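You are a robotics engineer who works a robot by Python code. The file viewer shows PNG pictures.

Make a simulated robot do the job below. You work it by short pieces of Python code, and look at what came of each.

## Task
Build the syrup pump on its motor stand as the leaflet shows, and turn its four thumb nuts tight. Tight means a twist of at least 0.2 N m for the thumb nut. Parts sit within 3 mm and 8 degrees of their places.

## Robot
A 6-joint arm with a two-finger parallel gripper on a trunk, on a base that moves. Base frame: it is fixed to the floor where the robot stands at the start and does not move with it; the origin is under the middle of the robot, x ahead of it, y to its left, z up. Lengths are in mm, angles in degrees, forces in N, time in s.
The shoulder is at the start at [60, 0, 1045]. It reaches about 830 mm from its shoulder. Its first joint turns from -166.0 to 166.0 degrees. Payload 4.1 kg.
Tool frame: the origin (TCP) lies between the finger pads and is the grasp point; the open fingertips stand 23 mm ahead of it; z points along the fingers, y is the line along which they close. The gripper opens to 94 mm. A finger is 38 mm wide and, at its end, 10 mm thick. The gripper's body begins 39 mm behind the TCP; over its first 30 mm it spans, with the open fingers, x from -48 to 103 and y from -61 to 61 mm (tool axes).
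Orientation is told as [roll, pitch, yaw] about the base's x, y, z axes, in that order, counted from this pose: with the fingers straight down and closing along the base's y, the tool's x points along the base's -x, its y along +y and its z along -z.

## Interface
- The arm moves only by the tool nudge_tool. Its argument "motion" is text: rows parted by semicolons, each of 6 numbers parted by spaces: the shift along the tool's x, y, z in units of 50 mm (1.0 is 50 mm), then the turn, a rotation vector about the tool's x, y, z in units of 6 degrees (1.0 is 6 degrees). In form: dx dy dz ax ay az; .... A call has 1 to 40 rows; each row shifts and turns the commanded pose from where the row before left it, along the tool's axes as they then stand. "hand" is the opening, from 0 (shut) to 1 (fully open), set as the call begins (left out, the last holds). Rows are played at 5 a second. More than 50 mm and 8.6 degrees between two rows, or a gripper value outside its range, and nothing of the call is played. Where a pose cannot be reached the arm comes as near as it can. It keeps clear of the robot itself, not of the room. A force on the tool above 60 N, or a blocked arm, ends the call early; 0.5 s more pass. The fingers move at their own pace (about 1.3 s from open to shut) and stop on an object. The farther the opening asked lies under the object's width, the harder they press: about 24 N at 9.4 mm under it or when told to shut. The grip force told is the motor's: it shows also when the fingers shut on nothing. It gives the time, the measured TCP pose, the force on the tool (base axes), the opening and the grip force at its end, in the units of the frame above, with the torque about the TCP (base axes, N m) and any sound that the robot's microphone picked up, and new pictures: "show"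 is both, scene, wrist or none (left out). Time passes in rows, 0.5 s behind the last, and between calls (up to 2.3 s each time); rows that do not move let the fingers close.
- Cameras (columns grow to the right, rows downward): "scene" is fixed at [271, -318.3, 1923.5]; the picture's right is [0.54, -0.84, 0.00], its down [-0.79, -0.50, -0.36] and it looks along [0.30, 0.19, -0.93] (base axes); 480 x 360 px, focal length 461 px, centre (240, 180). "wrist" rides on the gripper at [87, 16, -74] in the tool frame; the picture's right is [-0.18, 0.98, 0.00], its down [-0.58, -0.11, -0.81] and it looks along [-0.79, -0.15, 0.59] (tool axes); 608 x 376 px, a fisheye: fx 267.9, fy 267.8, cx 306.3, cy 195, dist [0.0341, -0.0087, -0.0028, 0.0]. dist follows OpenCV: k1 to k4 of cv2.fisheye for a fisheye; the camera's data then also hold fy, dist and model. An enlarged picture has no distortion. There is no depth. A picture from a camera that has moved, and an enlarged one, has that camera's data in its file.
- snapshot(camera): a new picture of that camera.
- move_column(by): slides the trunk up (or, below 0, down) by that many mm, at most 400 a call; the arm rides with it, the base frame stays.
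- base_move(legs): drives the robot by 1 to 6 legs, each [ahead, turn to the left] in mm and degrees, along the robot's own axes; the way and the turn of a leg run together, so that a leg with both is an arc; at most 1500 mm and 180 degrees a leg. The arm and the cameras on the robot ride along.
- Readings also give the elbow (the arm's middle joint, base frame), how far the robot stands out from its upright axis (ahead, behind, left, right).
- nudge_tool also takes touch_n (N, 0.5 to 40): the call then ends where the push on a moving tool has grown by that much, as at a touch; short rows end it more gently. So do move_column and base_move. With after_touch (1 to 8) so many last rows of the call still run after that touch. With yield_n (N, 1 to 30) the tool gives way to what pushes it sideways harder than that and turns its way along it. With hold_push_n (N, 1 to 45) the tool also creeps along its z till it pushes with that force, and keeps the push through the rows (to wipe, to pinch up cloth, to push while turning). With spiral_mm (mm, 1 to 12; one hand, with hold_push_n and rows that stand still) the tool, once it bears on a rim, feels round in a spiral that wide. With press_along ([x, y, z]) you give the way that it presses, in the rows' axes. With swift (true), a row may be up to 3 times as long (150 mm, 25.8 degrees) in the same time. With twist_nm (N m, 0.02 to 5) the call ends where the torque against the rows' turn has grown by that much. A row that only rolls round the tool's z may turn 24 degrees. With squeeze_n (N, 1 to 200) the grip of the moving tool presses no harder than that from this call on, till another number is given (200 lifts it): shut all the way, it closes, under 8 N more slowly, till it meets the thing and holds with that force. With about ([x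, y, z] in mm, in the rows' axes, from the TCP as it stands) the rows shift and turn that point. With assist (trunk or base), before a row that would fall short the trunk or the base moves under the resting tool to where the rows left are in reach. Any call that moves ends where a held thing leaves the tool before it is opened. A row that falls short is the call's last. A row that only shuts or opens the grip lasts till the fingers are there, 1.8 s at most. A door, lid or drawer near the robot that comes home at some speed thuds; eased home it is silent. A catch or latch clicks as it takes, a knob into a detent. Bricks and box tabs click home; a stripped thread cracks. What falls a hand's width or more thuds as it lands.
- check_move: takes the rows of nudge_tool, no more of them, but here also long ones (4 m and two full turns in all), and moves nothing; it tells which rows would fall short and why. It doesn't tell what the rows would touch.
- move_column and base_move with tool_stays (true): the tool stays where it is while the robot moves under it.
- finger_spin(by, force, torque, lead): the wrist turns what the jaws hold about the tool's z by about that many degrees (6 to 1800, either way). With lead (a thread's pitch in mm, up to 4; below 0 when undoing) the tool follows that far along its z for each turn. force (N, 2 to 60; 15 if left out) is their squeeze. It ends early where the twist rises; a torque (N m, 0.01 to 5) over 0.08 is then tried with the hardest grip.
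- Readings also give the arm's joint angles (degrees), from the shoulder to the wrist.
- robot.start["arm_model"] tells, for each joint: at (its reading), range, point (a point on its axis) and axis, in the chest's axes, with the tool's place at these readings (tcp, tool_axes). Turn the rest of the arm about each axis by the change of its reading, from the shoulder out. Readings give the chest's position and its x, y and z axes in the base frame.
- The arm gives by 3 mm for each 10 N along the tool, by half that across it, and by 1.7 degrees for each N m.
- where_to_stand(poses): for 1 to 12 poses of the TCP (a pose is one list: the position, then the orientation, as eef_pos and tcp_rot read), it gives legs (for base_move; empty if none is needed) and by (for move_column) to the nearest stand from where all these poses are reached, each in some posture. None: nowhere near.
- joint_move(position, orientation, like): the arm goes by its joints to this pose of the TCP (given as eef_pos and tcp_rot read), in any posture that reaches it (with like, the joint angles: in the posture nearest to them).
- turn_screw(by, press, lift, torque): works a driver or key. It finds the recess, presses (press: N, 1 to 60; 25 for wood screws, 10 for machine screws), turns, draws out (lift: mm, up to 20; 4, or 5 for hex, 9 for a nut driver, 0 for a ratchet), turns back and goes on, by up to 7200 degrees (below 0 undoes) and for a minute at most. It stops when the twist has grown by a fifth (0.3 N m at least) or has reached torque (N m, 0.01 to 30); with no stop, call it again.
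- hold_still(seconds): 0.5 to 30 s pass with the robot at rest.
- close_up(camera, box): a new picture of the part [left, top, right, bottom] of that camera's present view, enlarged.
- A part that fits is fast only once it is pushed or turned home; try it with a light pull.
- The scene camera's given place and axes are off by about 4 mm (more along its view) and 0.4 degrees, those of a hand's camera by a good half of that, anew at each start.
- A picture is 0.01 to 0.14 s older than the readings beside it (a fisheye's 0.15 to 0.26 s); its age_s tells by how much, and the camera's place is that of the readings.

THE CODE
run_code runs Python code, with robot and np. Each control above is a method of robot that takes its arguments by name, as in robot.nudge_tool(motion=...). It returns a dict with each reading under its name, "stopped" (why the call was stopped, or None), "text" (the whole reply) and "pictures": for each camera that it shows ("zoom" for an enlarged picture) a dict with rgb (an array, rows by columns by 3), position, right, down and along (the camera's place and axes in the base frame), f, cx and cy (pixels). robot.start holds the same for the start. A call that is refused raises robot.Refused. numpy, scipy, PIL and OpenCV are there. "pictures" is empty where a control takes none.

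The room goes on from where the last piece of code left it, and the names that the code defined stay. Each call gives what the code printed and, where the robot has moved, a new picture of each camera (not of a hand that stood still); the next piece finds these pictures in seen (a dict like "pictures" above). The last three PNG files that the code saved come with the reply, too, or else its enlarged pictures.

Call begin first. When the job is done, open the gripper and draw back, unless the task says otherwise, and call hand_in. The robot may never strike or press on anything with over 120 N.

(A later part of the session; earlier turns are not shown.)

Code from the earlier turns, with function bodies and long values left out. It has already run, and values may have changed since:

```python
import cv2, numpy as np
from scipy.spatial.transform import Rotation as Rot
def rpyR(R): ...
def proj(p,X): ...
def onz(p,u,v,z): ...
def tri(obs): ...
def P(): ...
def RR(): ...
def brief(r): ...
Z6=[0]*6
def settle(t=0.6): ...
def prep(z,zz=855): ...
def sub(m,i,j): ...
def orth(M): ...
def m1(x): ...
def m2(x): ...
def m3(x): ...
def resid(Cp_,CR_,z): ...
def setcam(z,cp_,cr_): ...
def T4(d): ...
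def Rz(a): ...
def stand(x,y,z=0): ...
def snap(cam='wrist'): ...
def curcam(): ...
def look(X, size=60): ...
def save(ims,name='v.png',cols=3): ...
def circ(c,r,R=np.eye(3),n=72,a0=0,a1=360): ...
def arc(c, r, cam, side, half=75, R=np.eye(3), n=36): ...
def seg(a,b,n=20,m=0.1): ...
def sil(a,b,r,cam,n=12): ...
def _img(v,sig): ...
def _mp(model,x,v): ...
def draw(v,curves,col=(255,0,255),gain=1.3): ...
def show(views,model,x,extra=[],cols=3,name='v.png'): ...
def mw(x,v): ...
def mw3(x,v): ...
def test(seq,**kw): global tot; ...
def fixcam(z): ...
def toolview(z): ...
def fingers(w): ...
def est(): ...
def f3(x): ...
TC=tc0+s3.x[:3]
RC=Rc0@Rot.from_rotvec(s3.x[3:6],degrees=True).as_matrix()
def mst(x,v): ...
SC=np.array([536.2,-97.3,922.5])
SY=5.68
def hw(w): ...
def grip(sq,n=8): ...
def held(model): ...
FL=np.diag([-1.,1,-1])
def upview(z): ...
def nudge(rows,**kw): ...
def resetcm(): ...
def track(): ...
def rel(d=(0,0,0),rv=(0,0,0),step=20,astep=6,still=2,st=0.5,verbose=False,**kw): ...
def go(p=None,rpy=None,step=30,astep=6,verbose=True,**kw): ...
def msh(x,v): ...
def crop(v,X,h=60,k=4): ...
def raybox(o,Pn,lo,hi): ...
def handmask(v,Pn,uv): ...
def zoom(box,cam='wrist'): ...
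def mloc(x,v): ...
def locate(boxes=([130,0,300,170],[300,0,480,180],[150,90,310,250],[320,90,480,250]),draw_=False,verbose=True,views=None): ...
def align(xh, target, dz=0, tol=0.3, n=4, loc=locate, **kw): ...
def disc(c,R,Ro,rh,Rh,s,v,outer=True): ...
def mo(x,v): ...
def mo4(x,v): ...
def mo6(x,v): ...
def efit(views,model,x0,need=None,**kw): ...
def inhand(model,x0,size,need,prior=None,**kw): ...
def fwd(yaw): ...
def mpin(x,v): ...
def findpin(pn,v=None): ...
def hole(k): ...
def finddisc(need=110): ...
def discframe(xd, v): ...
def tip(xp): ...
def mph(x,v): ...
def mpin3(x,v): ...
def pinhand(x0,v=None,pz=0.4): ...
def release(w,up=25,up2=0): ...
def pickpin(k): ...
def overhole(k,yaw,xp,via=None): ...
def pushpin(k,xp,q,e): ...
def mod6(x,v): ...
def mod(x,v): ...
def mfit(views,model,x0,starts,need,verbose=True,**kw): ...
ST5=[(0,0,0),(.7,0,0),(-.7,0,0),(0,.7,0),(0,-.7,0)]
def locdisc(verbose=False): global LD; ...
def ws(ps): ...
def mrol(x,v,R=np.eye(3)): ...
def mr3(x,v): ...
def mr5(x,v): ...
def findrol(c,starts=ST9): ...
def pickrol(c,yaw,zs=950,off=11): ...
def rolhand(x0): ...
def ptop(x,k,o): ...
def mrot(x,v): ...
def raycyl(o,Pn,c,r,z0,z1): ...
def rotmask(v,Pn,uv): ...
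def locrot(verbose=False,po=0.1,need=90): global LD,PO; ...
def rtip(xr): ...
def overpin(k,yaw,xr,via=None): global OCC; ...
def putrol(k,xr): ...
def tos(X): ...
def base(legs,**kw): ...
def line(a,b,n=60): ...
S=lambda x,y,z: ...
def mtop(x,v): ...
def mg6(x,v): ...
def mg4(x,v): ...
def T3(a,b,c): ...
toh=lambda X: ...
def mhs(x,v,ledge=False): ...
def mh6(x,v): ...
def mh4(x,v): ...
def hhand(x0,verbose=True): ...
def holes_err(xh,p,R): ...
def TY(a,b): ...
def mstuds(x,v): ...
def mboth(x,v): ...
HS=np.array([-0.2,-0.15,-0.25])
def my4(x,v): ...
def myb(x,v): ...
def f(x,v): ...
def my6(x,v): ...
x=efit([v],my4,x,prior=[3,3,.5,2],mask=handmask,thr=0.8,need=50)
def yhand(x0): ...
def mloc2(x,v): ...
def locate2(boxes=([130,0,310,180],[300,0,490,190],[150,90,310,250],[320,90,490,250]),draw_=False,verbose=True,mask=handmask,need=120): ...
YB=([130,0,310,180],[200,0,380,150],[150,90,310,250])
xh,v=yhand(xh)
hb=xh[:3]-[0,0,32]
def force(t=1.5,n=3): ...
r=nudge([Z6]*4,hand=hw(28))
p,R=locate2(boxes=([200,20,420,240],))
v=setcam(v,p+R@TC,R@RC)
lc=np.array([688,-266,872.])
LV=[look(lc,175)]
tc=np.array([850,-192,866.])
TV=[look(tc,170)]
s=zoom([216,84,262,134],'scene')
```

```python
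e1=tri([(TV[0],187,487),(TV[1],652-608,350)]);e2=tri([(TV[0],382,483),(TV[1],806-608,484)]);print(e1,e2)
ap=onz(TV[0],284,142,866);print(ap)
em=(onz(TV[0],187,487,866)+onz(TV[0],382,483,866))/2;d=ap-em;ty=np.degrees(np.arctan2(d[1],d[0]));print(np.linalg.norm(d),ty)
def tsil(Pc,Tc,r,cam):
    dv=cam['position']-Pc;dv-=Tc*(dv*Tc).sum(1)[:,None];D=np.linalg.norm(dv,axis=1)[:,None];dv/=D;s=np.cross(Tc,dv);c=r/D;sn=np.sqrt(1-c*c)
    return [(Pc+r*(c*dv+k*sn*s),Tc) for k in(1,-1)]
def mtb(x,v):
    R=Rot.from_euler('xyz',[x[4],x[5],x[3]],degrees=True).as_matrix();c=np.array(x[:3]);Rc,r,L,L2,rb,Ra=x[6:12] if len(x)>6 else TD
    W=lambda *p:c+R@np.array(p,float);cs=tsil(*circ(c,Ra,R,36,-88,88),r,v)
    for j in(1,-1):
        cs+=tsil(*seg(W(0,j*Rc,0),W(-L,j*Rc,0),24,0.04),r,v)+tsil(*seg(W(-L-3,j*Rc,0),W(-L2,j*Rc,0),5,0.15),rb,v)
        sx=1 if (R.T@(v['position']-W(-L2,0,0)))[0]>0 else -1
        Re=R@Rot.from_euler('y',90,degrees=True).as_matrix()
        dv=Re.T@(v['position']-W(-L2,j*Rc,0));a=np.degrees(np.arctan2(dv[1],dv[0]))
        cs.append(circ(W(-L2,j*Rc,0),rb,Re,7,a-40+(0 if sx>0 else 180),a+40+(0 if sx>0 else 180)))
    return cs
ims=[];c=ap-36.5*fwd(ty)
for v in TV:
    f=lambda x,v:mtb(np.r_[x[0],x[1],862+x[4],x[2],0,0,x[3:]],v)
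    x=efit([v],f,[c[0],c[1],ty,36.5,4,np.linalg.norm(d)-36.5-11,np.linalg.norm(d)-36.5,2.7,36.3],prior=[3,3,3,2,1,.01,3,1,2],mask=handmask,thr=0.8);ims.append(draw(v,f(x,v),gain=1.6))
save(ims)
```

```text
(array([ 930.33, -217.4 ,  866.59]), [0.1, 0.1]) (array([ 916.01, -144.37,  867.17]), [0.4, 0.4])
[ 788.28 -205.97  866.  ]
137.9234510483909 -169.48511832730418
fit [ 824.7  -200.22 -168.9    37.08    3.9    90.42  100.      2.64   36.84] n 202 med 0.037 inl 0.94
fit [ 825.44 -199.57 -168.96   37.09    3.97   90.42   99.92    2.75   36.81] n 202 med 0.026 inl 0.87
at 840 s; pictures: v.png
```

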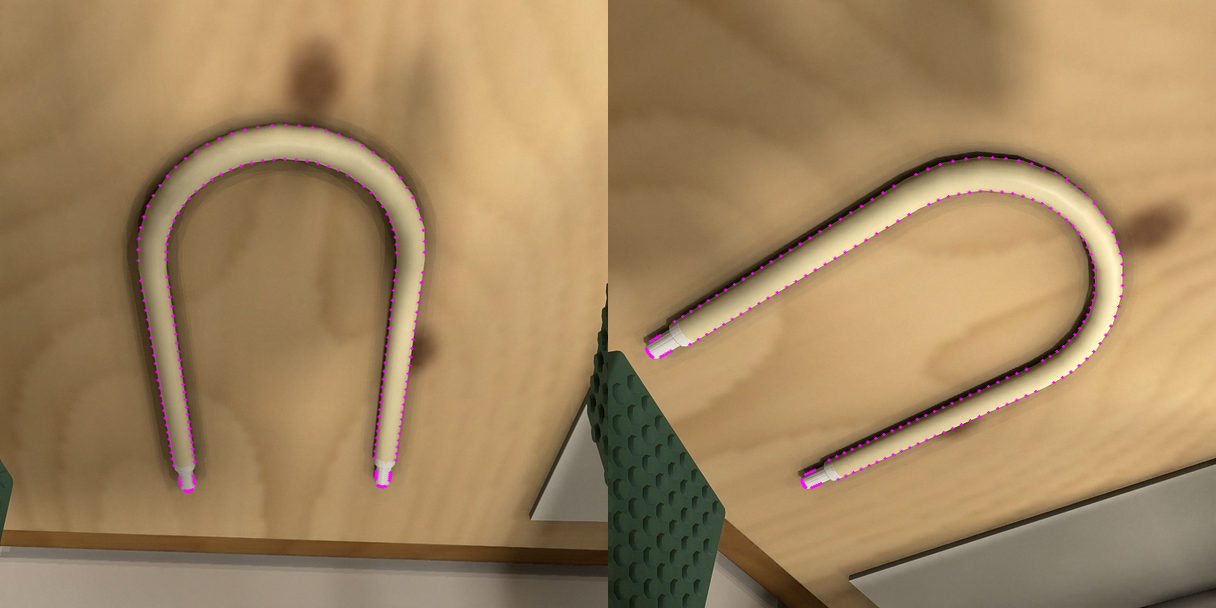

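```python
TD=(37.05,3.95,88,99.95,2.7,36.85)
def mt6(x,v): return mtb(np.r_[x[:6],TD],v)
def mt4(x,v): return mt6(np.r_[x[:4],0,0],v)
xT=np.array([825.1,-199.9,866,-168.93]);yaw=xT[3]+270
t=xT[:3]+34*fwd(xT[3])
go([t[0],t[1],990],[0,0,yaw],hand=hw(27),verbose=False);go([t[0],t[1],912],[0,0,yaw],step=20)
def findtube(xT,boxes,need=60):
    vs=[zoom(b) for b in boxes];x=mfit(vs,mt4,xT,ST5,need,prior=[3,3,.4,2],mask=handmask,thr=0.8);return x,vs
x,vs=findtube(xT,([130,20,350,220],));d=x[:3]+34*fwd(x[3])-vs[0]['tp2'];print(d)
r=rel([d[0],d[1],886.2-vs[0]['tp2'][2]],step=3,touch_n=3);track()
r=grip(12)
rel([0,0,15],step=2)
vs2=[upview(zoom([110,30,350,240]))];xh=efit(vs2,mt6,[0,-34,-20.2,90,0,0],prior=[3,3,1,3,3,3],mask=handmask,thr=0.8)
save([draw(vs[0],mt4(x,vs[0])),draw(vs2[0],mt6(xh,vs2[0]))])
```

```text
t 843.9 pos [792.0, -206.6, 912.6] rot [0.0, 0.2, 101.0] F [-1.0, 1.1, -0.6] M [0.02, 0.01, -0.02] w 27.7 gf 0.0 stop None
best [ 824.72 -199.21  866.06 -168.97] {'n': 153, 'med': 0.045, 'inl': 0.93}
[  0.46  -0.29 -45.98]
t 849.2 pos [791.7, -206.0, 885.9] rot [0.0, 0.2, 101.0] F [0.8, -1.0, 0.0] M [-0.01, -0.01, -0.01] w 13.2 gf 11.2 stop None
fit [  0.16 -32.67 -21.09  90.06  -0.66  -0.02] n 117 med 0.034 inl 0.79
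at 852 s; pictures: scene, wrist, v.png
```

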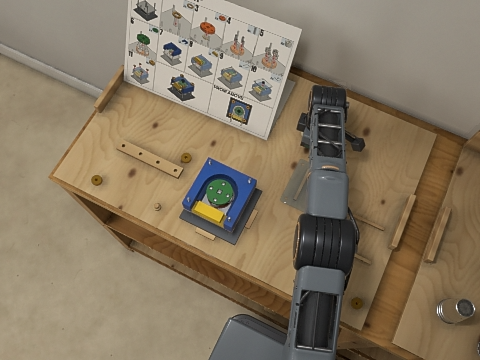

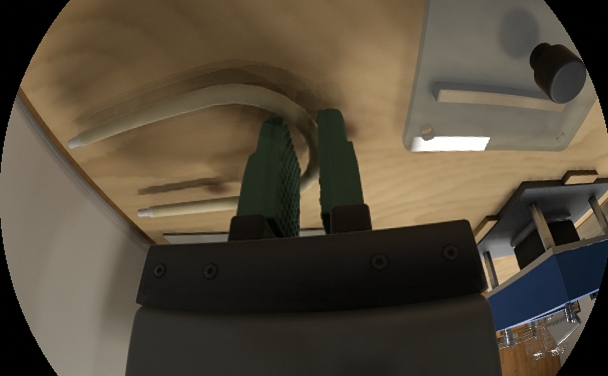

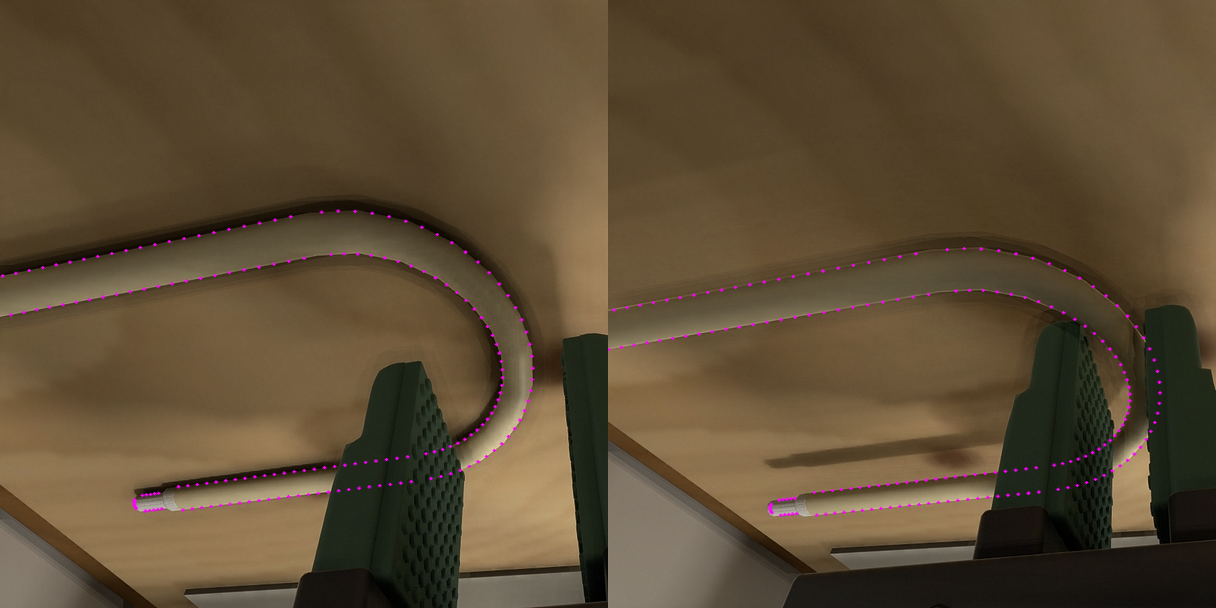

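```python
go([*P()[:2],960],step=10,verbose=False)
go([650,-300,960],[0,0,70],step=15,astep=4,verbose=False)
t=stand(-60,-170)
go([t[0],t[1],960],[0,0,SY],step=15,astep=4,verbose=False);go([t[0],t[1],894],step=10)
r=rel([0,0,-11],step=0.8,touch_n=2,still=0);assert abs(P()[2]-886)<2.5
p,R=est();c=p+R@FL@xh[:3];release(24,up=25);go([*P()[:2],960],verbose=False)
xT=np.array([c[0],c[1],866,SY+90]);t=xT[:3]-84*fwd(xT[3])
go([t[0],t[1],960],[0,0,xT[3]],astep=8,hand=1)
x,vs=findtube(xT,([200,20,420,240],));xT=x;show(vs,mt4,x)
```

```text
t 864.2 pos [494.3, -272.0, 894.3] rot [0.1, -0.1, 5.9] F [0.0, -0.3, -0.1] M [0.04, 0.0, -0.01] w 13.2 gf 11.2 stop None
t 867.0 pos [493.8, -272.4, 886.9] rot [0.1, -0.1, 6.0] F [0.7, -0.5, -0.1] M [-0.02, 0.0, -0.01] w 13.2 gf 11.0 stop stopped in row 12: the force on the tool changed by as much as was asked; the commanded pose now lies on the row's line, as far along as the tool got
t 876.4 pos [505.6, -389.3, 959.4] rot [0.0, 0.1, 95.7] F [0.7, 0.0, -0.3] M [0.0, 0.01, -0.01] w 94.1 gf 0.0 stop None
best [ 496.46 -305.28  865.82   95.79] {'n': 202, 'med': 0.119, 'inl': 0.6}
at 876 s; pictures: scene, wrist, v.png
```

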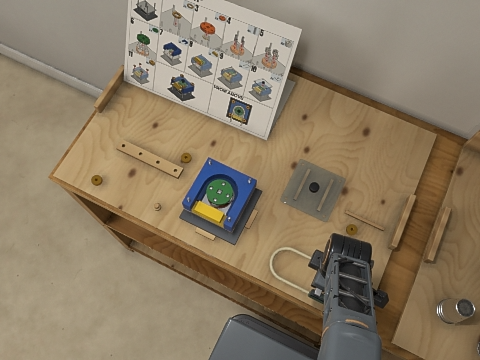

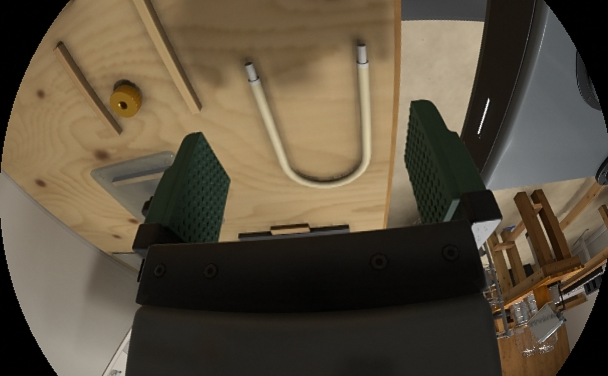

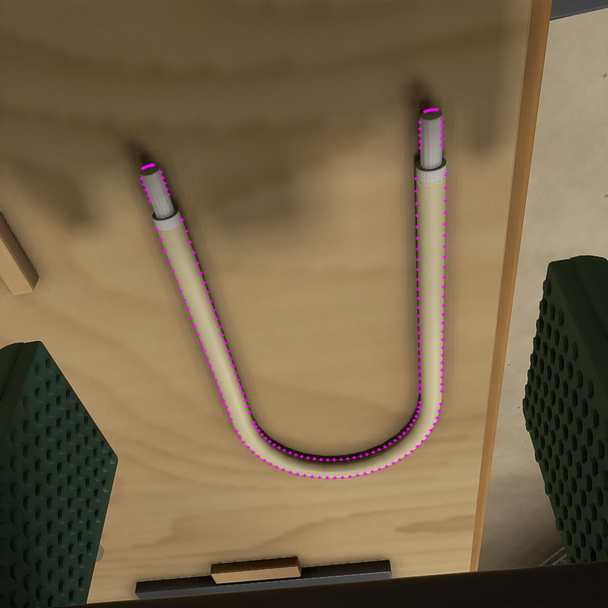

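```python
t=xT[:3]-84.5*fwd(xT[3]);d=t-vs[0]['tp2']
rel([d[0],d[1],-55],step=12);track()
TB=([205,60,420,245],)
x,vs=findtube(xT,TB,need=50);d=x[:3]-84.5*fwd(x[3])-vs[0]['tp2'];print(d,rpyR(vs[0]['tR2']))
r=rel([d[0],d[1],886.0-vs[0]['tp2'][2]],step=3,touch_n=3);track()
r=grip(16);assert 78<r['gripper_width']<84
rel([0,0,30],step=3)
def thand(x0):
    vs=[upview(zoom(b)) for b in([205,90,330,245],[300,80,430,245])]
    return mfit(vs,mt6,x0,[(0,0,0),(1,0,0),(-1,0,0),(0,0,-1,0,0,1)],50,prior=[3,1,1,1,1,2],mask=handmask,thr=0.8),vs
xh,vs=thand([84.5,0.2,-20,0,0,0]);show(vs,mt6,xh)
```

```text
best [ 496.83 -305.14  866.39   95.8 ] {'n': 104, 'med': 0.042, 'inl': 0.97}
[ -0.48  -0.29 -38.25] [-0.03  0.03 95.66]
t 883.3 pos [504.3, -390.9, 885.3] rot [0.0, 0.2, 95.6] F [-0.3, 0.1, -0.3] M [0.0, 0.02, 0.0] w 80.8 gf 14.2 stop None
best [ 84.99  -0.5  -18.78  -0.46   0.22  -0.13] {'n': 67, 'med': 0.046, 'inl': 0.78}
at 886 s; pictures: scene, wrist, v.png
```

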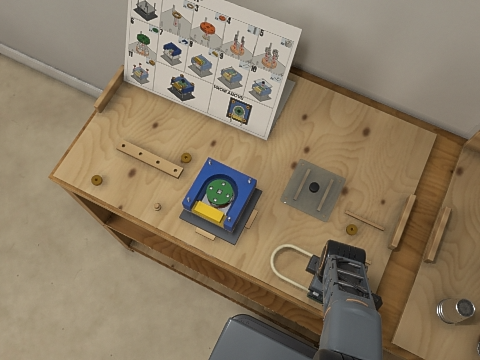

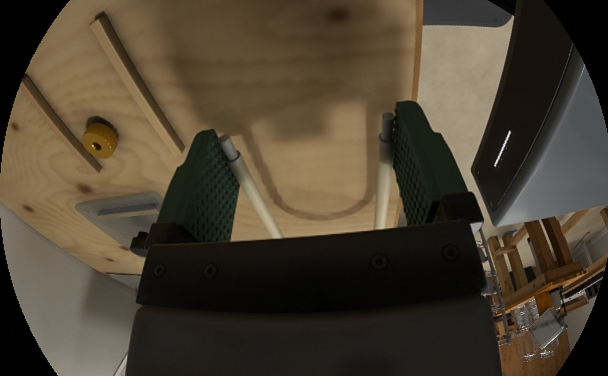

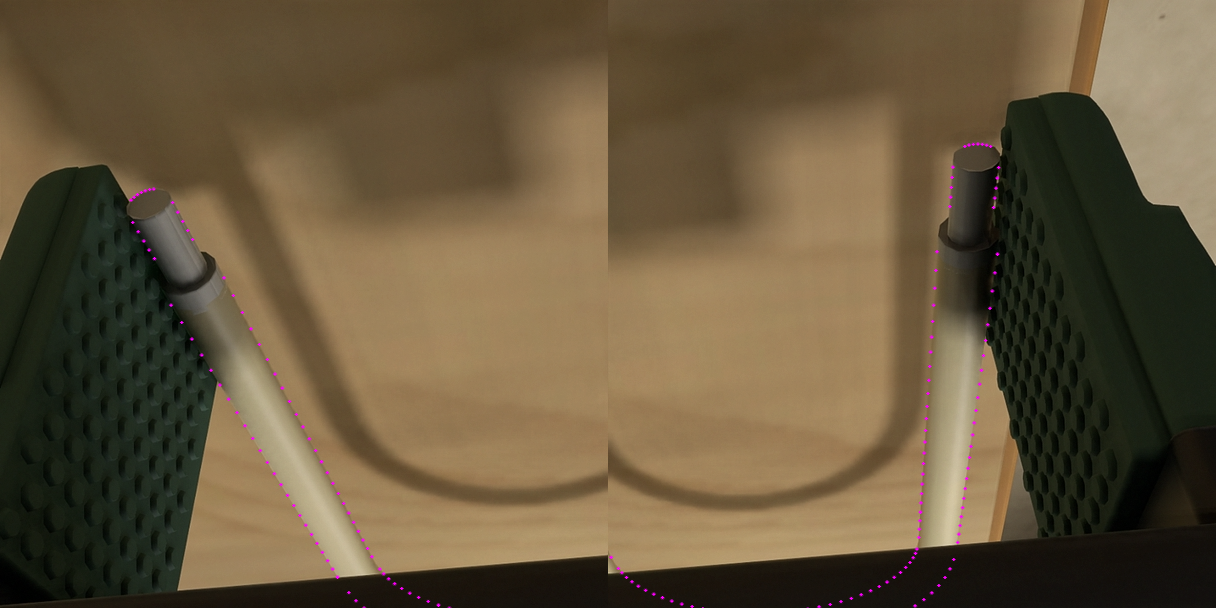

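```python
go([*P()[:2],1020],step=10,verbose=False)
go([470,-250,1020],[0,0,50],step=15,astep=4,verbose=False)
tyaw=SY+HS[2]-xh[3];tg=stand(-1.0,HS[1]);t=tg-Rz(tyaw)@xh[:3]
go([t[0],t[1],1020],[0,0,tyaw],step=15,astep=4,verbose=False);go([t[0],t[1],991],step=8)
xh,vs=thand(xh)
def mloc3(x,v):
    dR=Rot.from_rotvec(x[3:6],degrees=True).as_matrix();o=v['tp2']
    W=lambda a,b,z=0:o+dR@(stand(a,b,z)-o)+x[:3];cs=[]
    for j in(1,-1): cs+=sil(W(-50,j*50,42),W(-50,j*50,53),2.95,v,12)
    e=Rot.from_matrix(dR@Rz(SY+HS[2])).as_euler('xyz',degrees=True)
    h=mh6(np.r_[W(HS[0],HS[1],39.5),e[2],e[0],e[1]],v)
    return cs+h[:8]+h[12:]+[seg(W(-62,-62,-4),W(-62,62,-4),30,.03)][:0]
def locate3(boxes=([200,90,330,245],[300,80,430,245]),draw_=False,verbose=True,need=40):
    vs=[zoom(b) for b in boxes]
    x=mfit(vs,mloc3,np.zeros(6),[(0,0,0),(0,0,.8),(0,0,-.8)],need,search=(1.5,0.8,0.5,0.3),prior=[0.6,0.6,0.6,0.06,0.06,0.06],mask=handmask,verbose=verbose,thr=0.8)
    if draw_: show(vs,mloc3,x,cols=2,extra=[zoom([185,160,260,225],'scene')['rgb']])
    dR=Rot.from_rotvec(x[3:6],degrees=True).as_matrix()
    return vs[0]['tp2']-dR.T@x[:3],dR.T@vs[0]['tR2']
p,R=locate3(draw_=True);print(tos(p+R@FL@xh[:3]),rpyR(R),tos(est()[0]+R@FL@xh[:3]))
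```

```text
t 898.2 pos [451.6, -105.0, 991.5] rot [0.1, -0.1, 6.1] F [0.4, -0.1, -0.1] M [0.01, 0.01, 0.04] w 80.8 gf 14.2 stop None
best [ 85.07  -0.36 -19.41  -0.37   0.03   0.17] {'n': 68, 'med': 0.053, 'inl': 0.76}
best [ 0.21  0.43  0.18  0.03 -0.01 -0.02] {'n': 47, 'med': 0.142, 'inl': 0.51}
Traceback (most recent call last):
  File "code110", line 20, in <module>
    p,R=locate3(draw_=True);print(tos(p+R@FL@xh[:3]),rpyR(R),tos(est()[0]+R@FL@xh[:3]))
        ~~~~~~~^^^^^^^^^^^^
  File "code110", line 16, in locate3
    x=mfit(vs,mloc3,np.zeros(6),[(0,0,0),(0,0,.8),(0,0,-.8)],need,search=(1.5,0.8,0.5,0.3),prior=[0.6,0.6,0.6,0.06,0.06,0.06],mask=handmask,verbose=verbose,thr=0.8)
  File "code59", line 16, in mfit
    if best[0]<need or best[2]['inl']<0.55: show(views,model,best[1],cols=2);raise RuntimeError('bad fit %s'%(best,))
                                                                             ^^^^^^^^^^^^^^^^^^^^^^^^^^^^^^^^^^^^^^^^
RuntimeError: bad fit (23.97, array([ 0.21,  0.43,  0.18,  0.03, -0.01, -0.02]), {'n': 47, 'med': 0.142, 'inl': 0.51})
at 898 s; pictures: scene, wrist, v.png
```

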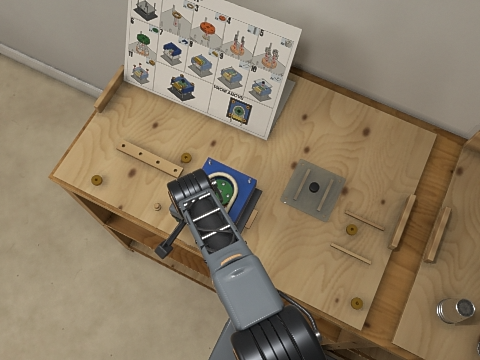

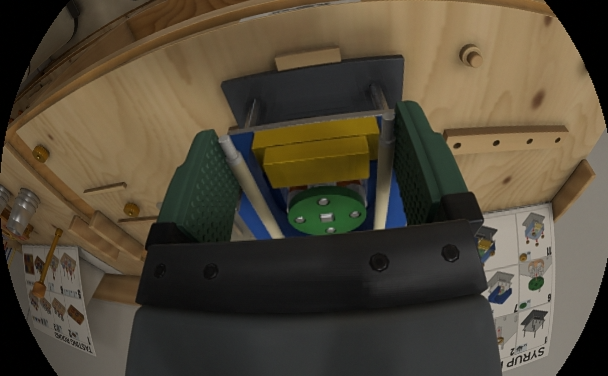

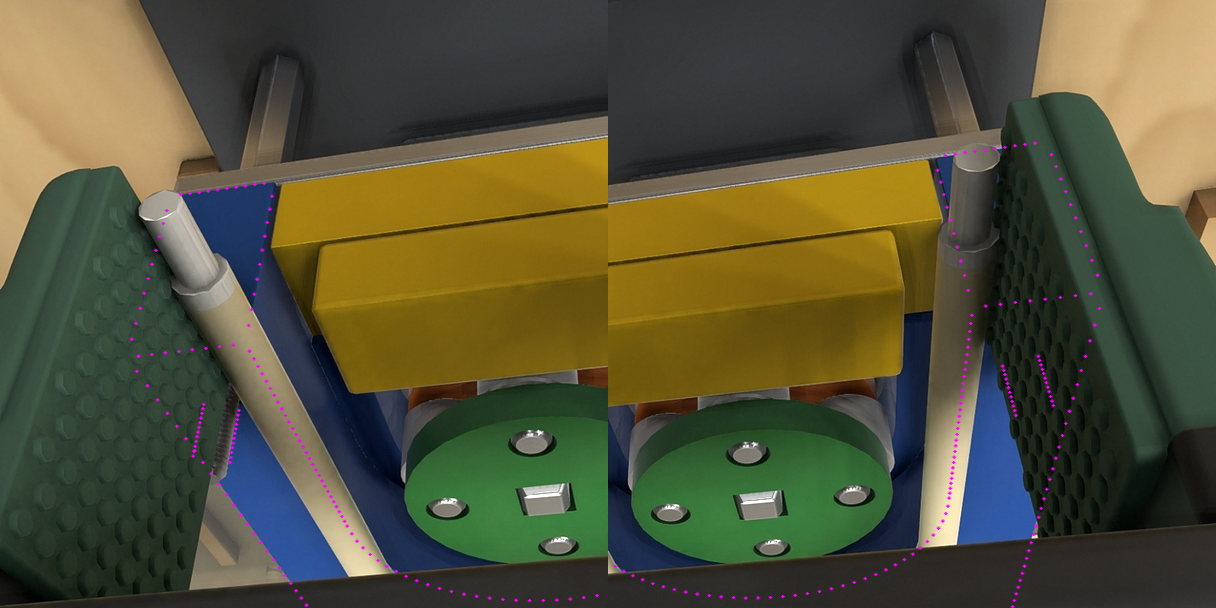

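```python
def scenetube(zt):
    s=zoom([190,152,270,212],'scene')
    c0=onz(s,*proj(s,stand(0,0,39.5)),962)
    def mhb(x,v):
        R=Rz(x[2]);c=np.array([x[0],x[1],962]);h=61.9;W=lambda a,b:c+R@np.array([a,b,0])
        return [seg(W(h,-h),W(h,h),40,.03),seg(W(-10,-h),W(h,-h),20,.03),seg(W(30,h),W(h,h),12,.03)]
    def mtt(x,v):
        R=Rz(SY+HS[2]);c=np.array([x[0],x[1],zt]);return tsil(*circ(c,36.85,R,50,-88,60),3.95,v)[:]+tsil(*seg(c+R@[0,-37,0],c+R@[-15,-37,0],6,0),3.95,v)
    xa=mfit([s],mhb,[SC[0]+SO[0],SC[1]+SO[1],SY+.3],[(a,b) for a in(0,1.5,-1.5,3,-3) for b in(0,1.5,-1.5,3,-3)],30,search=(2,1,.6),thr=1.5)
    xb=mfit([s],mtt,xa[:2]+[-.8,0],[(a,b) for a in(0,1,-1) for b in(0,1,-1)],30,search=(1.5,1,.6),thr=1.5)
    print('tube minus housing',Rz(xa[2]).T[:2,:2]@(xb-xa[:2]))
    im=draw(s,mhb(xa,s)+mtt(xb,s),gain=1.1)
    return Rz(xa[2]).T[:2,:2]@(xb-xa[:2]),cv2.resize(im,None,fx=2,fy=2,interpolation=cv2.INTER_CUBIC),xa
SO=np.zeros(2)
p,R=est();q=p+R@FL@xh[:3];print(tos(q))
o,im,xa=scenetube(q[2]);save([im])
```

```text
[  0.38   0.79 972.06]
numpy/_core/fromnumeric.py:3860: RuntimeWarning: Mean of empty slice.
  return _methods._mean(a, axis=axis, dtype=dtype,
numpy/_core/_methods.py:144: RuntimeWarning: invalid value encountered in scalar divide
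  ret = ret.dtype.type(ret / rcount)
best [534.88 -96.88   5.25] {'n': 72, 'med': 0.012, 'inl': 0.82}
best [535.44 -96.67] {'n': 112, 'med': 0.08, 'inl': 0.81}
tube minus housing [0.58 0.16]
at 898 s; pictures: v.png
```

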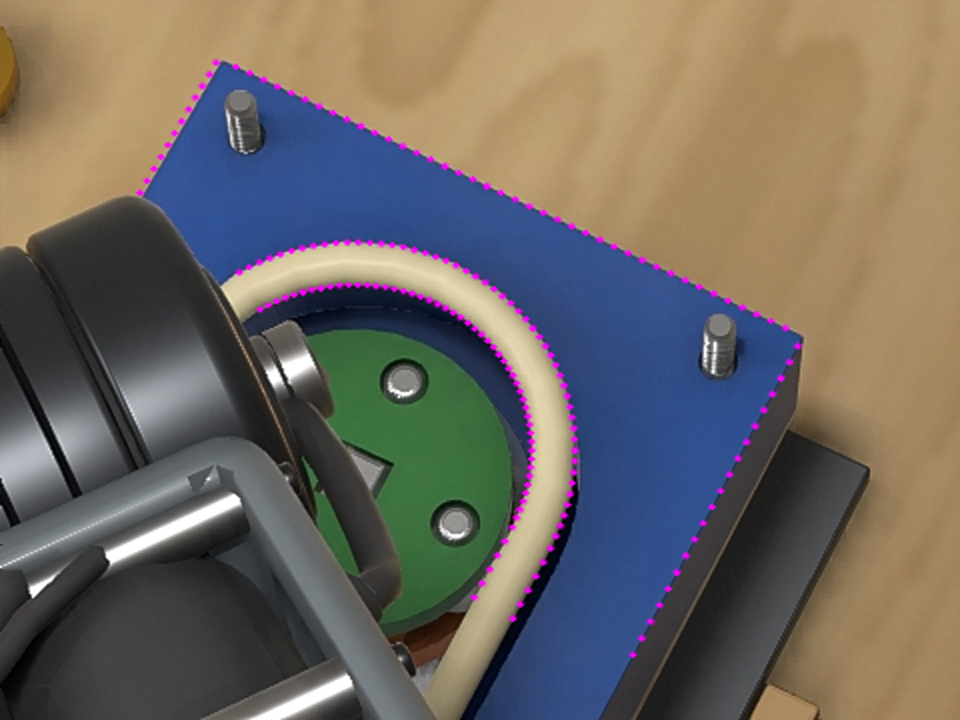

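```python
def scenetube(zt):
    s=zoom([190,152,270,212],'scene')
    def mhb(x,v):
        R=Rz(x[2]);c=np.array([x[0],x[1],962]);h=x[3];W=lambda a,b:c+R@np.array([a,b,0])
        return [seg(W(h,-h),W(h,h),40,.03),seg(W(-10,-h),W(h,-h),20,.03),seg(W(32,h),W(h,h),14,.03)]
    xa=mfit([s],mhb,[535.3,-97.3,5.25,61.5],ST5,40,search=(2,1,.6),thr=1.5);k=xa[3]/61.9
    def mtt(x,v):
        R=Rz(SY+HS[2]);c=np.array([x[0],x[1],zt]);return tsil(*circ(c,36.85*k,R,50,-88,55),3.95,v)[:]+tsil(*seg(c+R@[0,-37*k,0],c+R@[-15,-37*k,0],6,0),3.95,v)
    xb=mfit([s],mtt,xa[:2]+[-.8,0],[(a,b) for a in(0,1,-1) for b in(0,1,-1)],15,search=(1.5,1,.6),thr=1.5)
    o=Rz(xa[2]).T[:2,:2]@(xb-xa[:2]);print('tube minus housing',o)
    im=draw(s,mhb(xa,s)+mtt(xb,s),gain=1.1)
    return o,cv2.resize(im,None,fx=2,fy=2,interpolation=cv2.INTER_CUBIC),xa
rel(Rz(SY)@[-1.3,-0.7,-5],step=2);q=est()[0]+RR()@FL@xh[:3];print(tos(q))
o,im,xa=scenetube(q[2])
e=np.array([-0.8,0])-o
assert np.linalg.norm(e)<1.3
r=rel(Rz(SY)@[e[0],e[1],-2],step=1,touch_n=2.5,still=0)
if not r['stopped']: r=rel([0,0,-14],step=1,touch_n=2,still=0,verbose=True)
brief(settle(1));q=est()[0]+RR()@FL@xh[:3];print(tos(q))
xh2,vs=thand(xh)
save([im,zoom([190,152,270,212],'scene'),draw(vs[0],mt6(xh2,vs[0])),draw(vs[1],mt6(xh2,vs[1]))],cols=2)
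```

```text
[ -1.35  -1.2  966.19]
best [535.31 -97.23   5.25  61.51] {'n': 74, 'med': 0.009, 'inl': 0.99}
best [534.46 -98.55] {'n': 112, 'med': 0.102, 'inl': 0.7}
tube minus housing [-0.97 -1.24]
t 904.3 pos [451.3, -104.6, 974.5] rot [-0.1, 0.0, 5.8] F [-0.2, 0.0, 0.2] M [0.0, 0.03, 0.02] w 80.8 gf 14.3 stop stopped in row 12: the force on the tool changed by as much as was asked; the commanded pose now lies on the row's line, as far along as the tool got
t 905.8 pos [451.3, -104.6, 974.5] rot [-0.1, 0.0, 5.8] F [0.1, -0.2, -0.2] M [0.0, -0.01, 0.01] w 80.8 gf 14.0 stop None
[ -0.25   0.96 954.87]
best [ 84.94  -0.41 -19.2   -0.42   0.1    0.07] {'n': 68, 'med': 0.067, 'inl': 0.76}
at 906 s; pictures: scene, wrist, v.png
```

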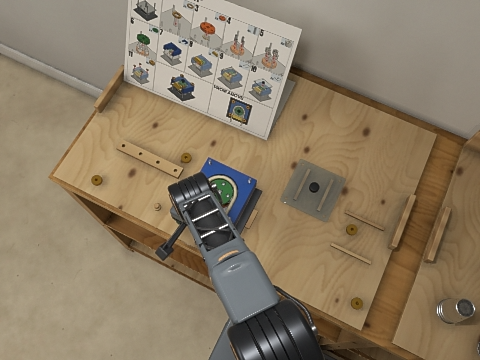

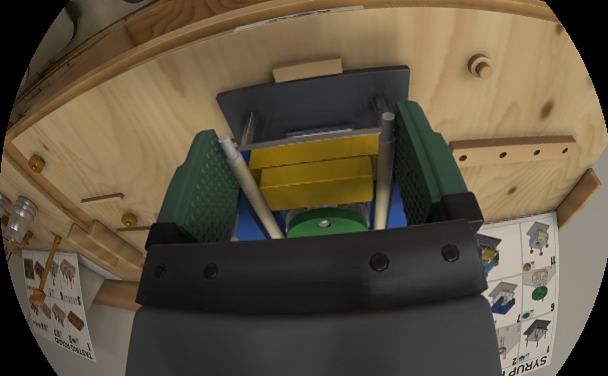

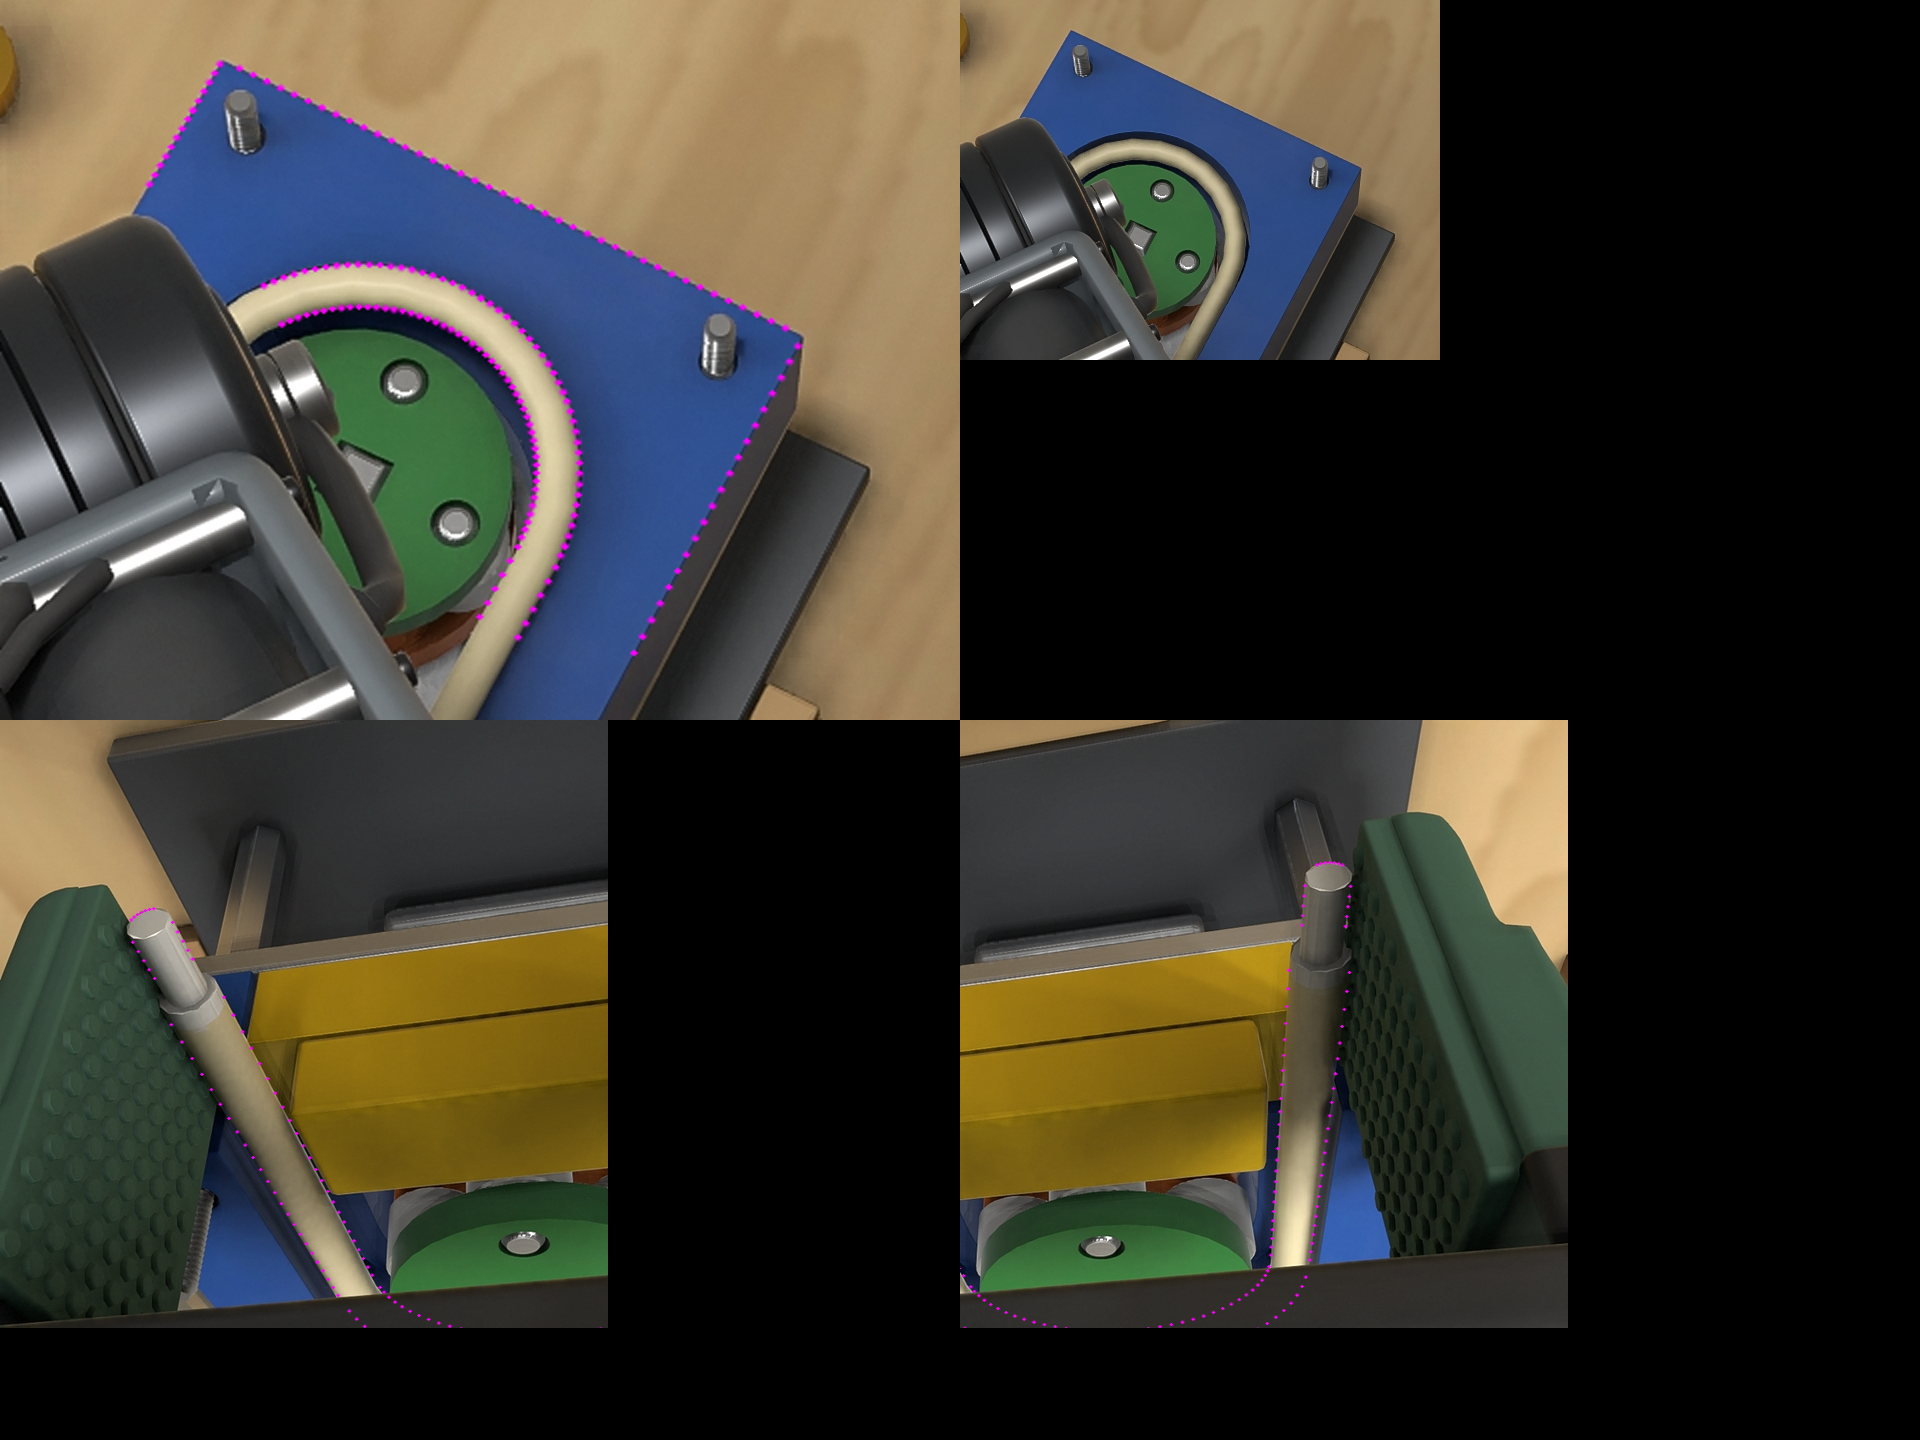

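```python
o,im,xa=scenetube(q[2]);e=np.array([-0.7,0])-o;print(e,force())
assert np.linalg.norm(e)<1.6
rel(Rz(SY)@[e[0],e[1],0.8],step=1);q=est()[0]+RR()@FL@xh[:3];o,im,xa=scenetube(q[2]);e=np.array([-0.7,0])-o
r=rel(Rz(SY)@[e[0]*.5,e[1]*.5,-15],step=0.8,touch_n=2.8,still=0,verbose=True)
brief(settle(1));q=est()[0]+RR()@FL@xh[:3];print(tos(q))
xh2,vs=thand(xh)
save([zoom([190,152,270,212],'scene'),draw(vs[0],mt6(xh2,vs[0])),draw(vs[1],mt6(xh2,vs[1]))])
```

```text
best [535.34 -97.17   5.28  61.51] {'n': 74, 'med': 0.009, 'inl': 0.99}
best [535.08 -96.49] {'n': 112, 'med': 0.108, 'inl': 0.64}
tube minus housing [-0.2   0.71]
[-0.5  -0.71] (array([ 0.27,  0.57, -0.1 ]), array([-0.01,  0.  , -0.01]))
best [535.34 -97.17   5.27  61.5 ] {'n': 74, 'med': 0.008, 'inl': 0.99}
best [534.7  -97.75] {'n': 111, 'med': 0.122, 'inl': 0.59}
tube minus housing [-0.69 -0.52]
t 916.2 pos [449.3, -106.5, 960.3] rot [-0.1, 0.0, 5.8] F [-0.4, 0.3, 0.0] M [-0.02, -0.01, -0.02] w 80.8 gf 14.0 stop stopped in row 19: the force on the tool changed by as much as was asked; the commanded pose now lies on the row's line, as far along as the tool got
t 917.7 pos [449.3, -106.5, 960.3] rot [-0.1, 0.0, 5.8] F [-0.1, -0.2, 0.0] M [-0.03, -0.02, 0.0] w 80.8 gf 14.5 stop None
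[ -1.74  -0.09 941.28]
best [ 84.73   0.37 -17.18   0.15   0.9   -1.53] {'n': 66, 'med': 0.094, 'inl': 0.65}
Traceback (most recent call last):
  File "code113", line 7, in <module>
    xh2,vs=thand(xh)
           ~~~~~^^^^
  File "code109", line 11, in thand
    return mfit(vs,mt6,x0,[(0,0,0),(1,0,0),(-1,0,0),(0,0,-1,0,0,1)],50,prior=[3,1,1,1,1,2],mask=handmask,thr=0.8),vs
           ~~~~^^^^^^^^^^^^^^^^^^^^^^^^^^^^^^^^^^^^^^^^^^^^^^^^^^^^^^^^^^^^^^^^^^^^^^^^^^^^^^^^^^^^^^^^^^^^^^^^^^
  File "code59", line 16, in mfit
    if best[0]<need or best[2]['inl']<0.55: show(views,model,best[1],cols=2);raise RuntimeError('bad fit %s'%(best,))
                                                                             ^^^^^^^^^^^^^^^^^^^^^^^^^^^^^^^^^^^^^^^^
RuntimeError: bad fit (42.9, array([ 84.73,   0.37, -17.18,   0.15,   0.9 ,  -1.53]), {'n': 66, 'med': 0.094, 'inl': 0.65})
at 918 s; pictures: scene, wrist, v.png
```

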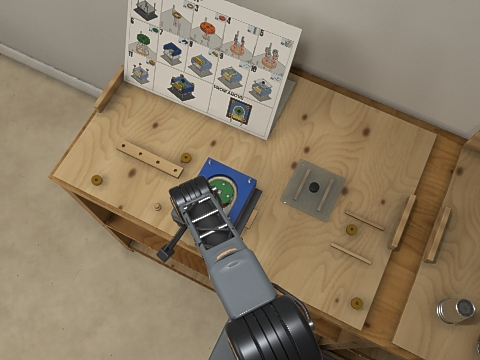

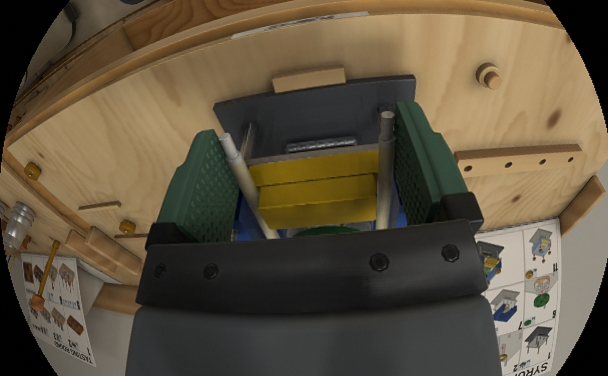

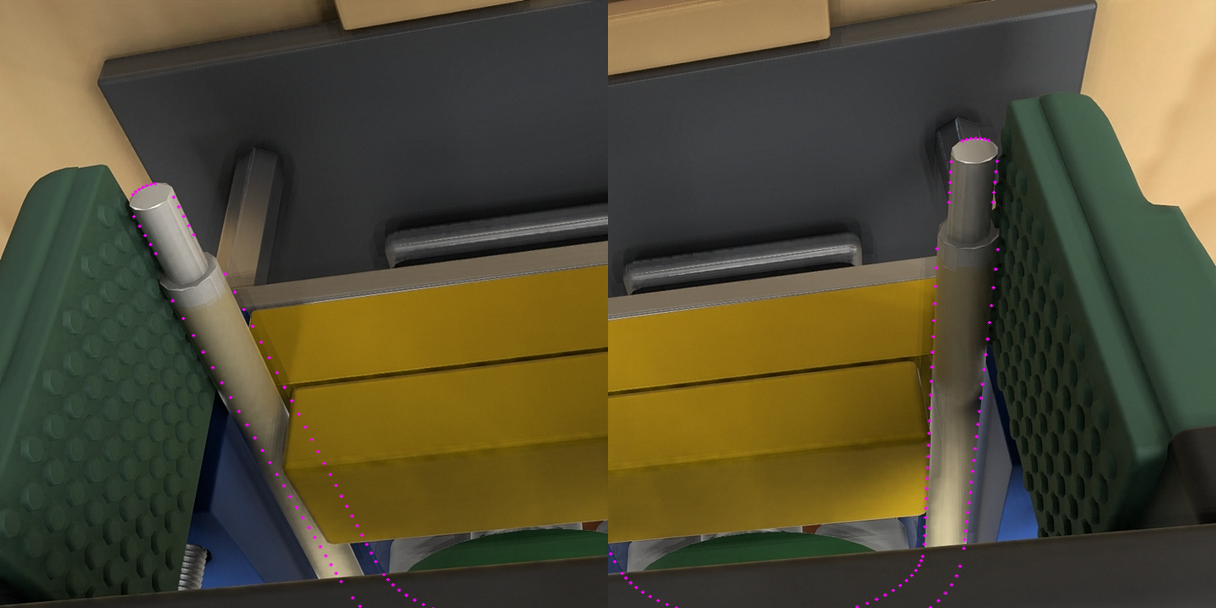

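```python
rel(Rz(SY)@[0.8,0,2],step=1)
release(94,up=45);go([*P()[:2],1045],verbose=False)
go([*stand(-30,0)[:2],1045],[0,0,SY],verbose=False)
v=zoom([195,0,420,200]);p,R=locate2(boxes=([195,0,420,200],),need=90);v=setcam(v,p+R@TC,R@RC)
go([*stand(0,-12)[:2],1045],[0,0,SY+90],astep=8,verbose=False)
v2=zoom([195,0,440,200]);p,R=locate2(boxes=([195,0,420,200],),need=90);v2=setcam(v2,p+R@TC,R@RC)
xt=mfit([v,v2],mt6,[*stand(-1,0,21.2),SY,0,0],ST5,40,prior=[2,2,2,1,1,1],mask=handmask,thr=0.8);print(tos(xt[:3]))
save([draw(v,[]),draw(v2,[]),draw(v,mt6(xt,v)),draw(v2,mt6(xt,v2))],cols=2)
```

```text
best [-0.59  0.01 -0.64  0.12  0.12 -0.11] {'n': 301, 'med': 0.052, 'inl': 0.73}
best [ 0.2  -0.49  0.16 -0.03  0.08 -0.14] {'n': 302, 'med': 0.056, 'inl': 0.89}
best [535.21 -97.81 944.14   5.55  -0.12  -0.1 ] {'n': 255, 'med': 0.13, 'inl': 0.57}
[ -1.04  -0.41 944.14]
at 931 s; pictures: scene, wrist, v.png
```

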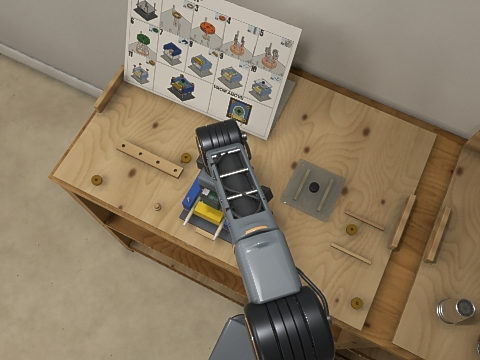

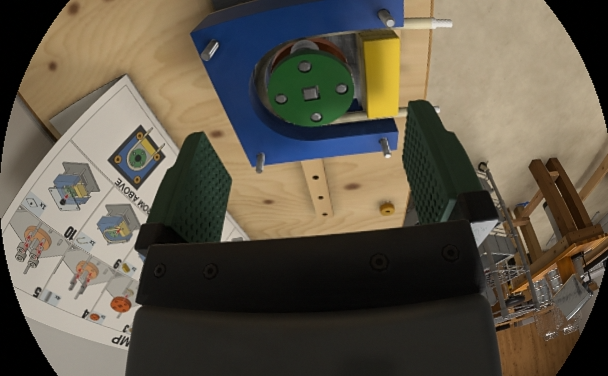

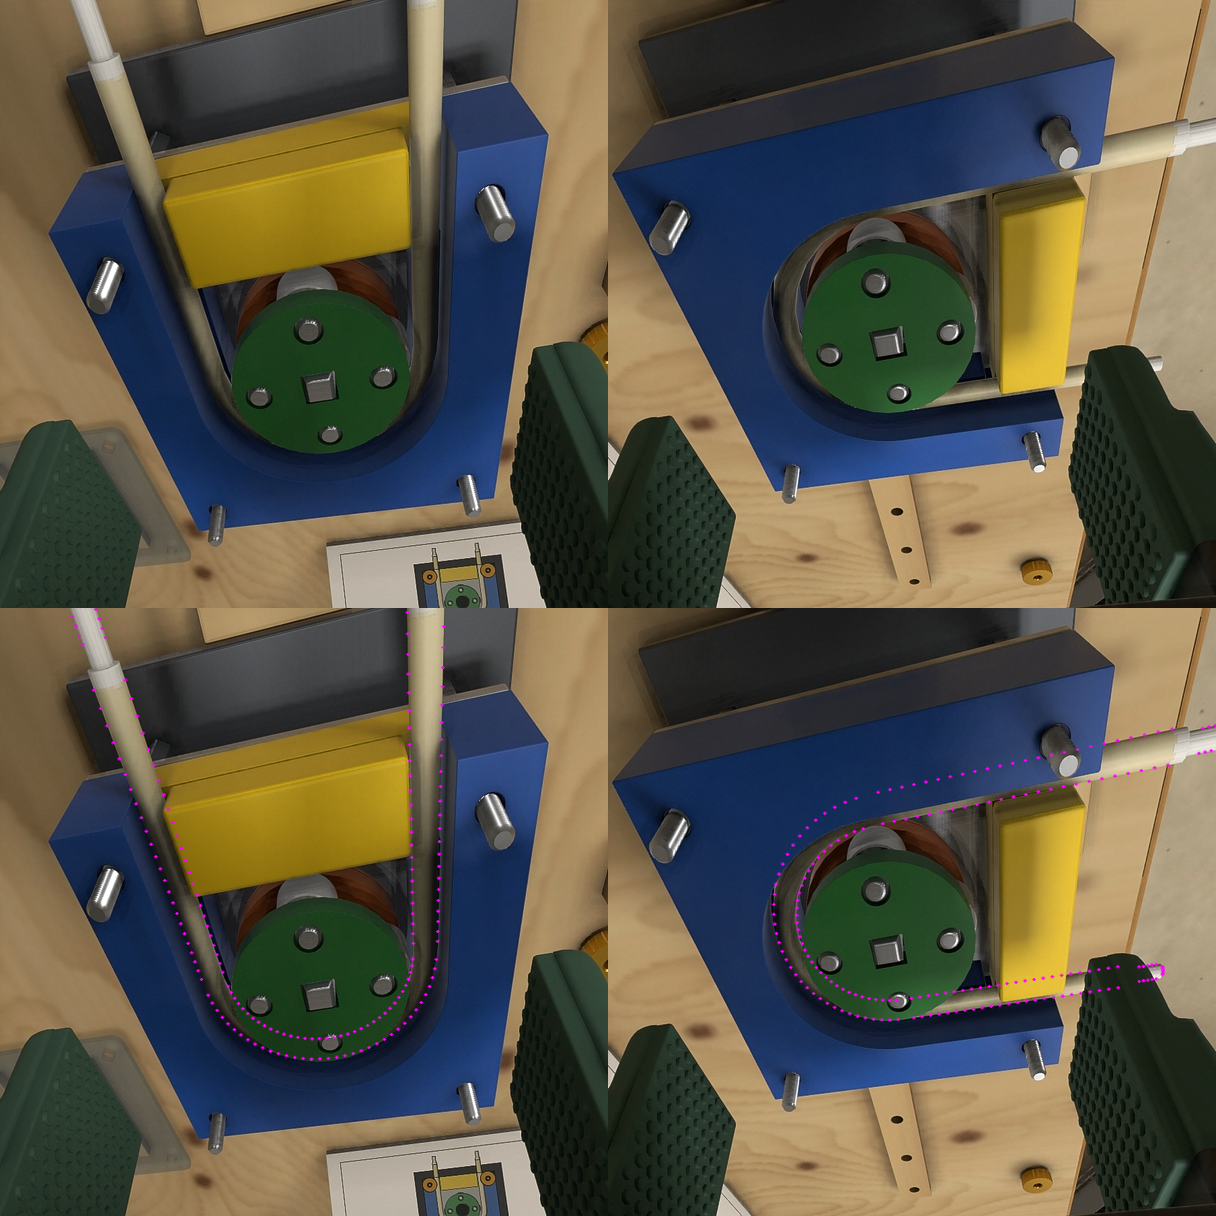

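```python
def TL(a,b): return tri([(LV[0],a[0],a[1]-608),(LV[1],b[0]-608,b[1]-608)])
Lh={'nearR':TL((102,815),(1071,767)),'nearL':TL((447,741),(1060,1052)),'farL':TL((456,1047),(813,1085)),'farR':TL((202,1085),(720,834)),'knob':TL((301,987),(916,1001))}
for k,x in Lh.items(): print(k,x)
lc=np.mean([Lh[k][0] for k in list(Lh)[:4]],0);d=Lh['farL'][0]+Lh['farR'][0]-Lh['nearL'][0]-Lh['nearR'][0];ly=np.degrees(np.arctan2(d[1],d[0]));print(lc,ly)
go([*lc[:2],1040],[0,0,ly],astep=8,verbose=False);go([lc[0]-25,lc[1],975],[0,0,ly])
LV.append(zoom([190,0,430,220]));k1=look(Lh['knob'][0]-[0,0,8],50);k2=look(Lh['nearL'][0],30)
save([LV[2],k1,k2])
```

```text
nearR (array([ 641.17, -321.87,  873.16]), [0.5, 0.5])
nearL (array([ 631.38, -222.59,  872.15]), [0.33, 0.33])
farL (array([ 730.77, -212.5 ,  872.04]), [0.5, 0.5])
farR (array([ 740.12, -312.19,  872.59]), [0.75, 0.75])
knob (array([ 686.04, -267.54,  895.86]), [0.87, 0.87])
[ 685.86 -267.29  872.48] 5.690386775689815
t 935.6 pos [660.8, -270.0, 975.3] rot [-0.3, 0.0, 5.7] F [0.1, 0.1, 0.1] M [-0.01, 0.0, -0.04] w 91.9 gf 0.1 stop None
at 936 s; pictures: scene, wrist, v.png
```

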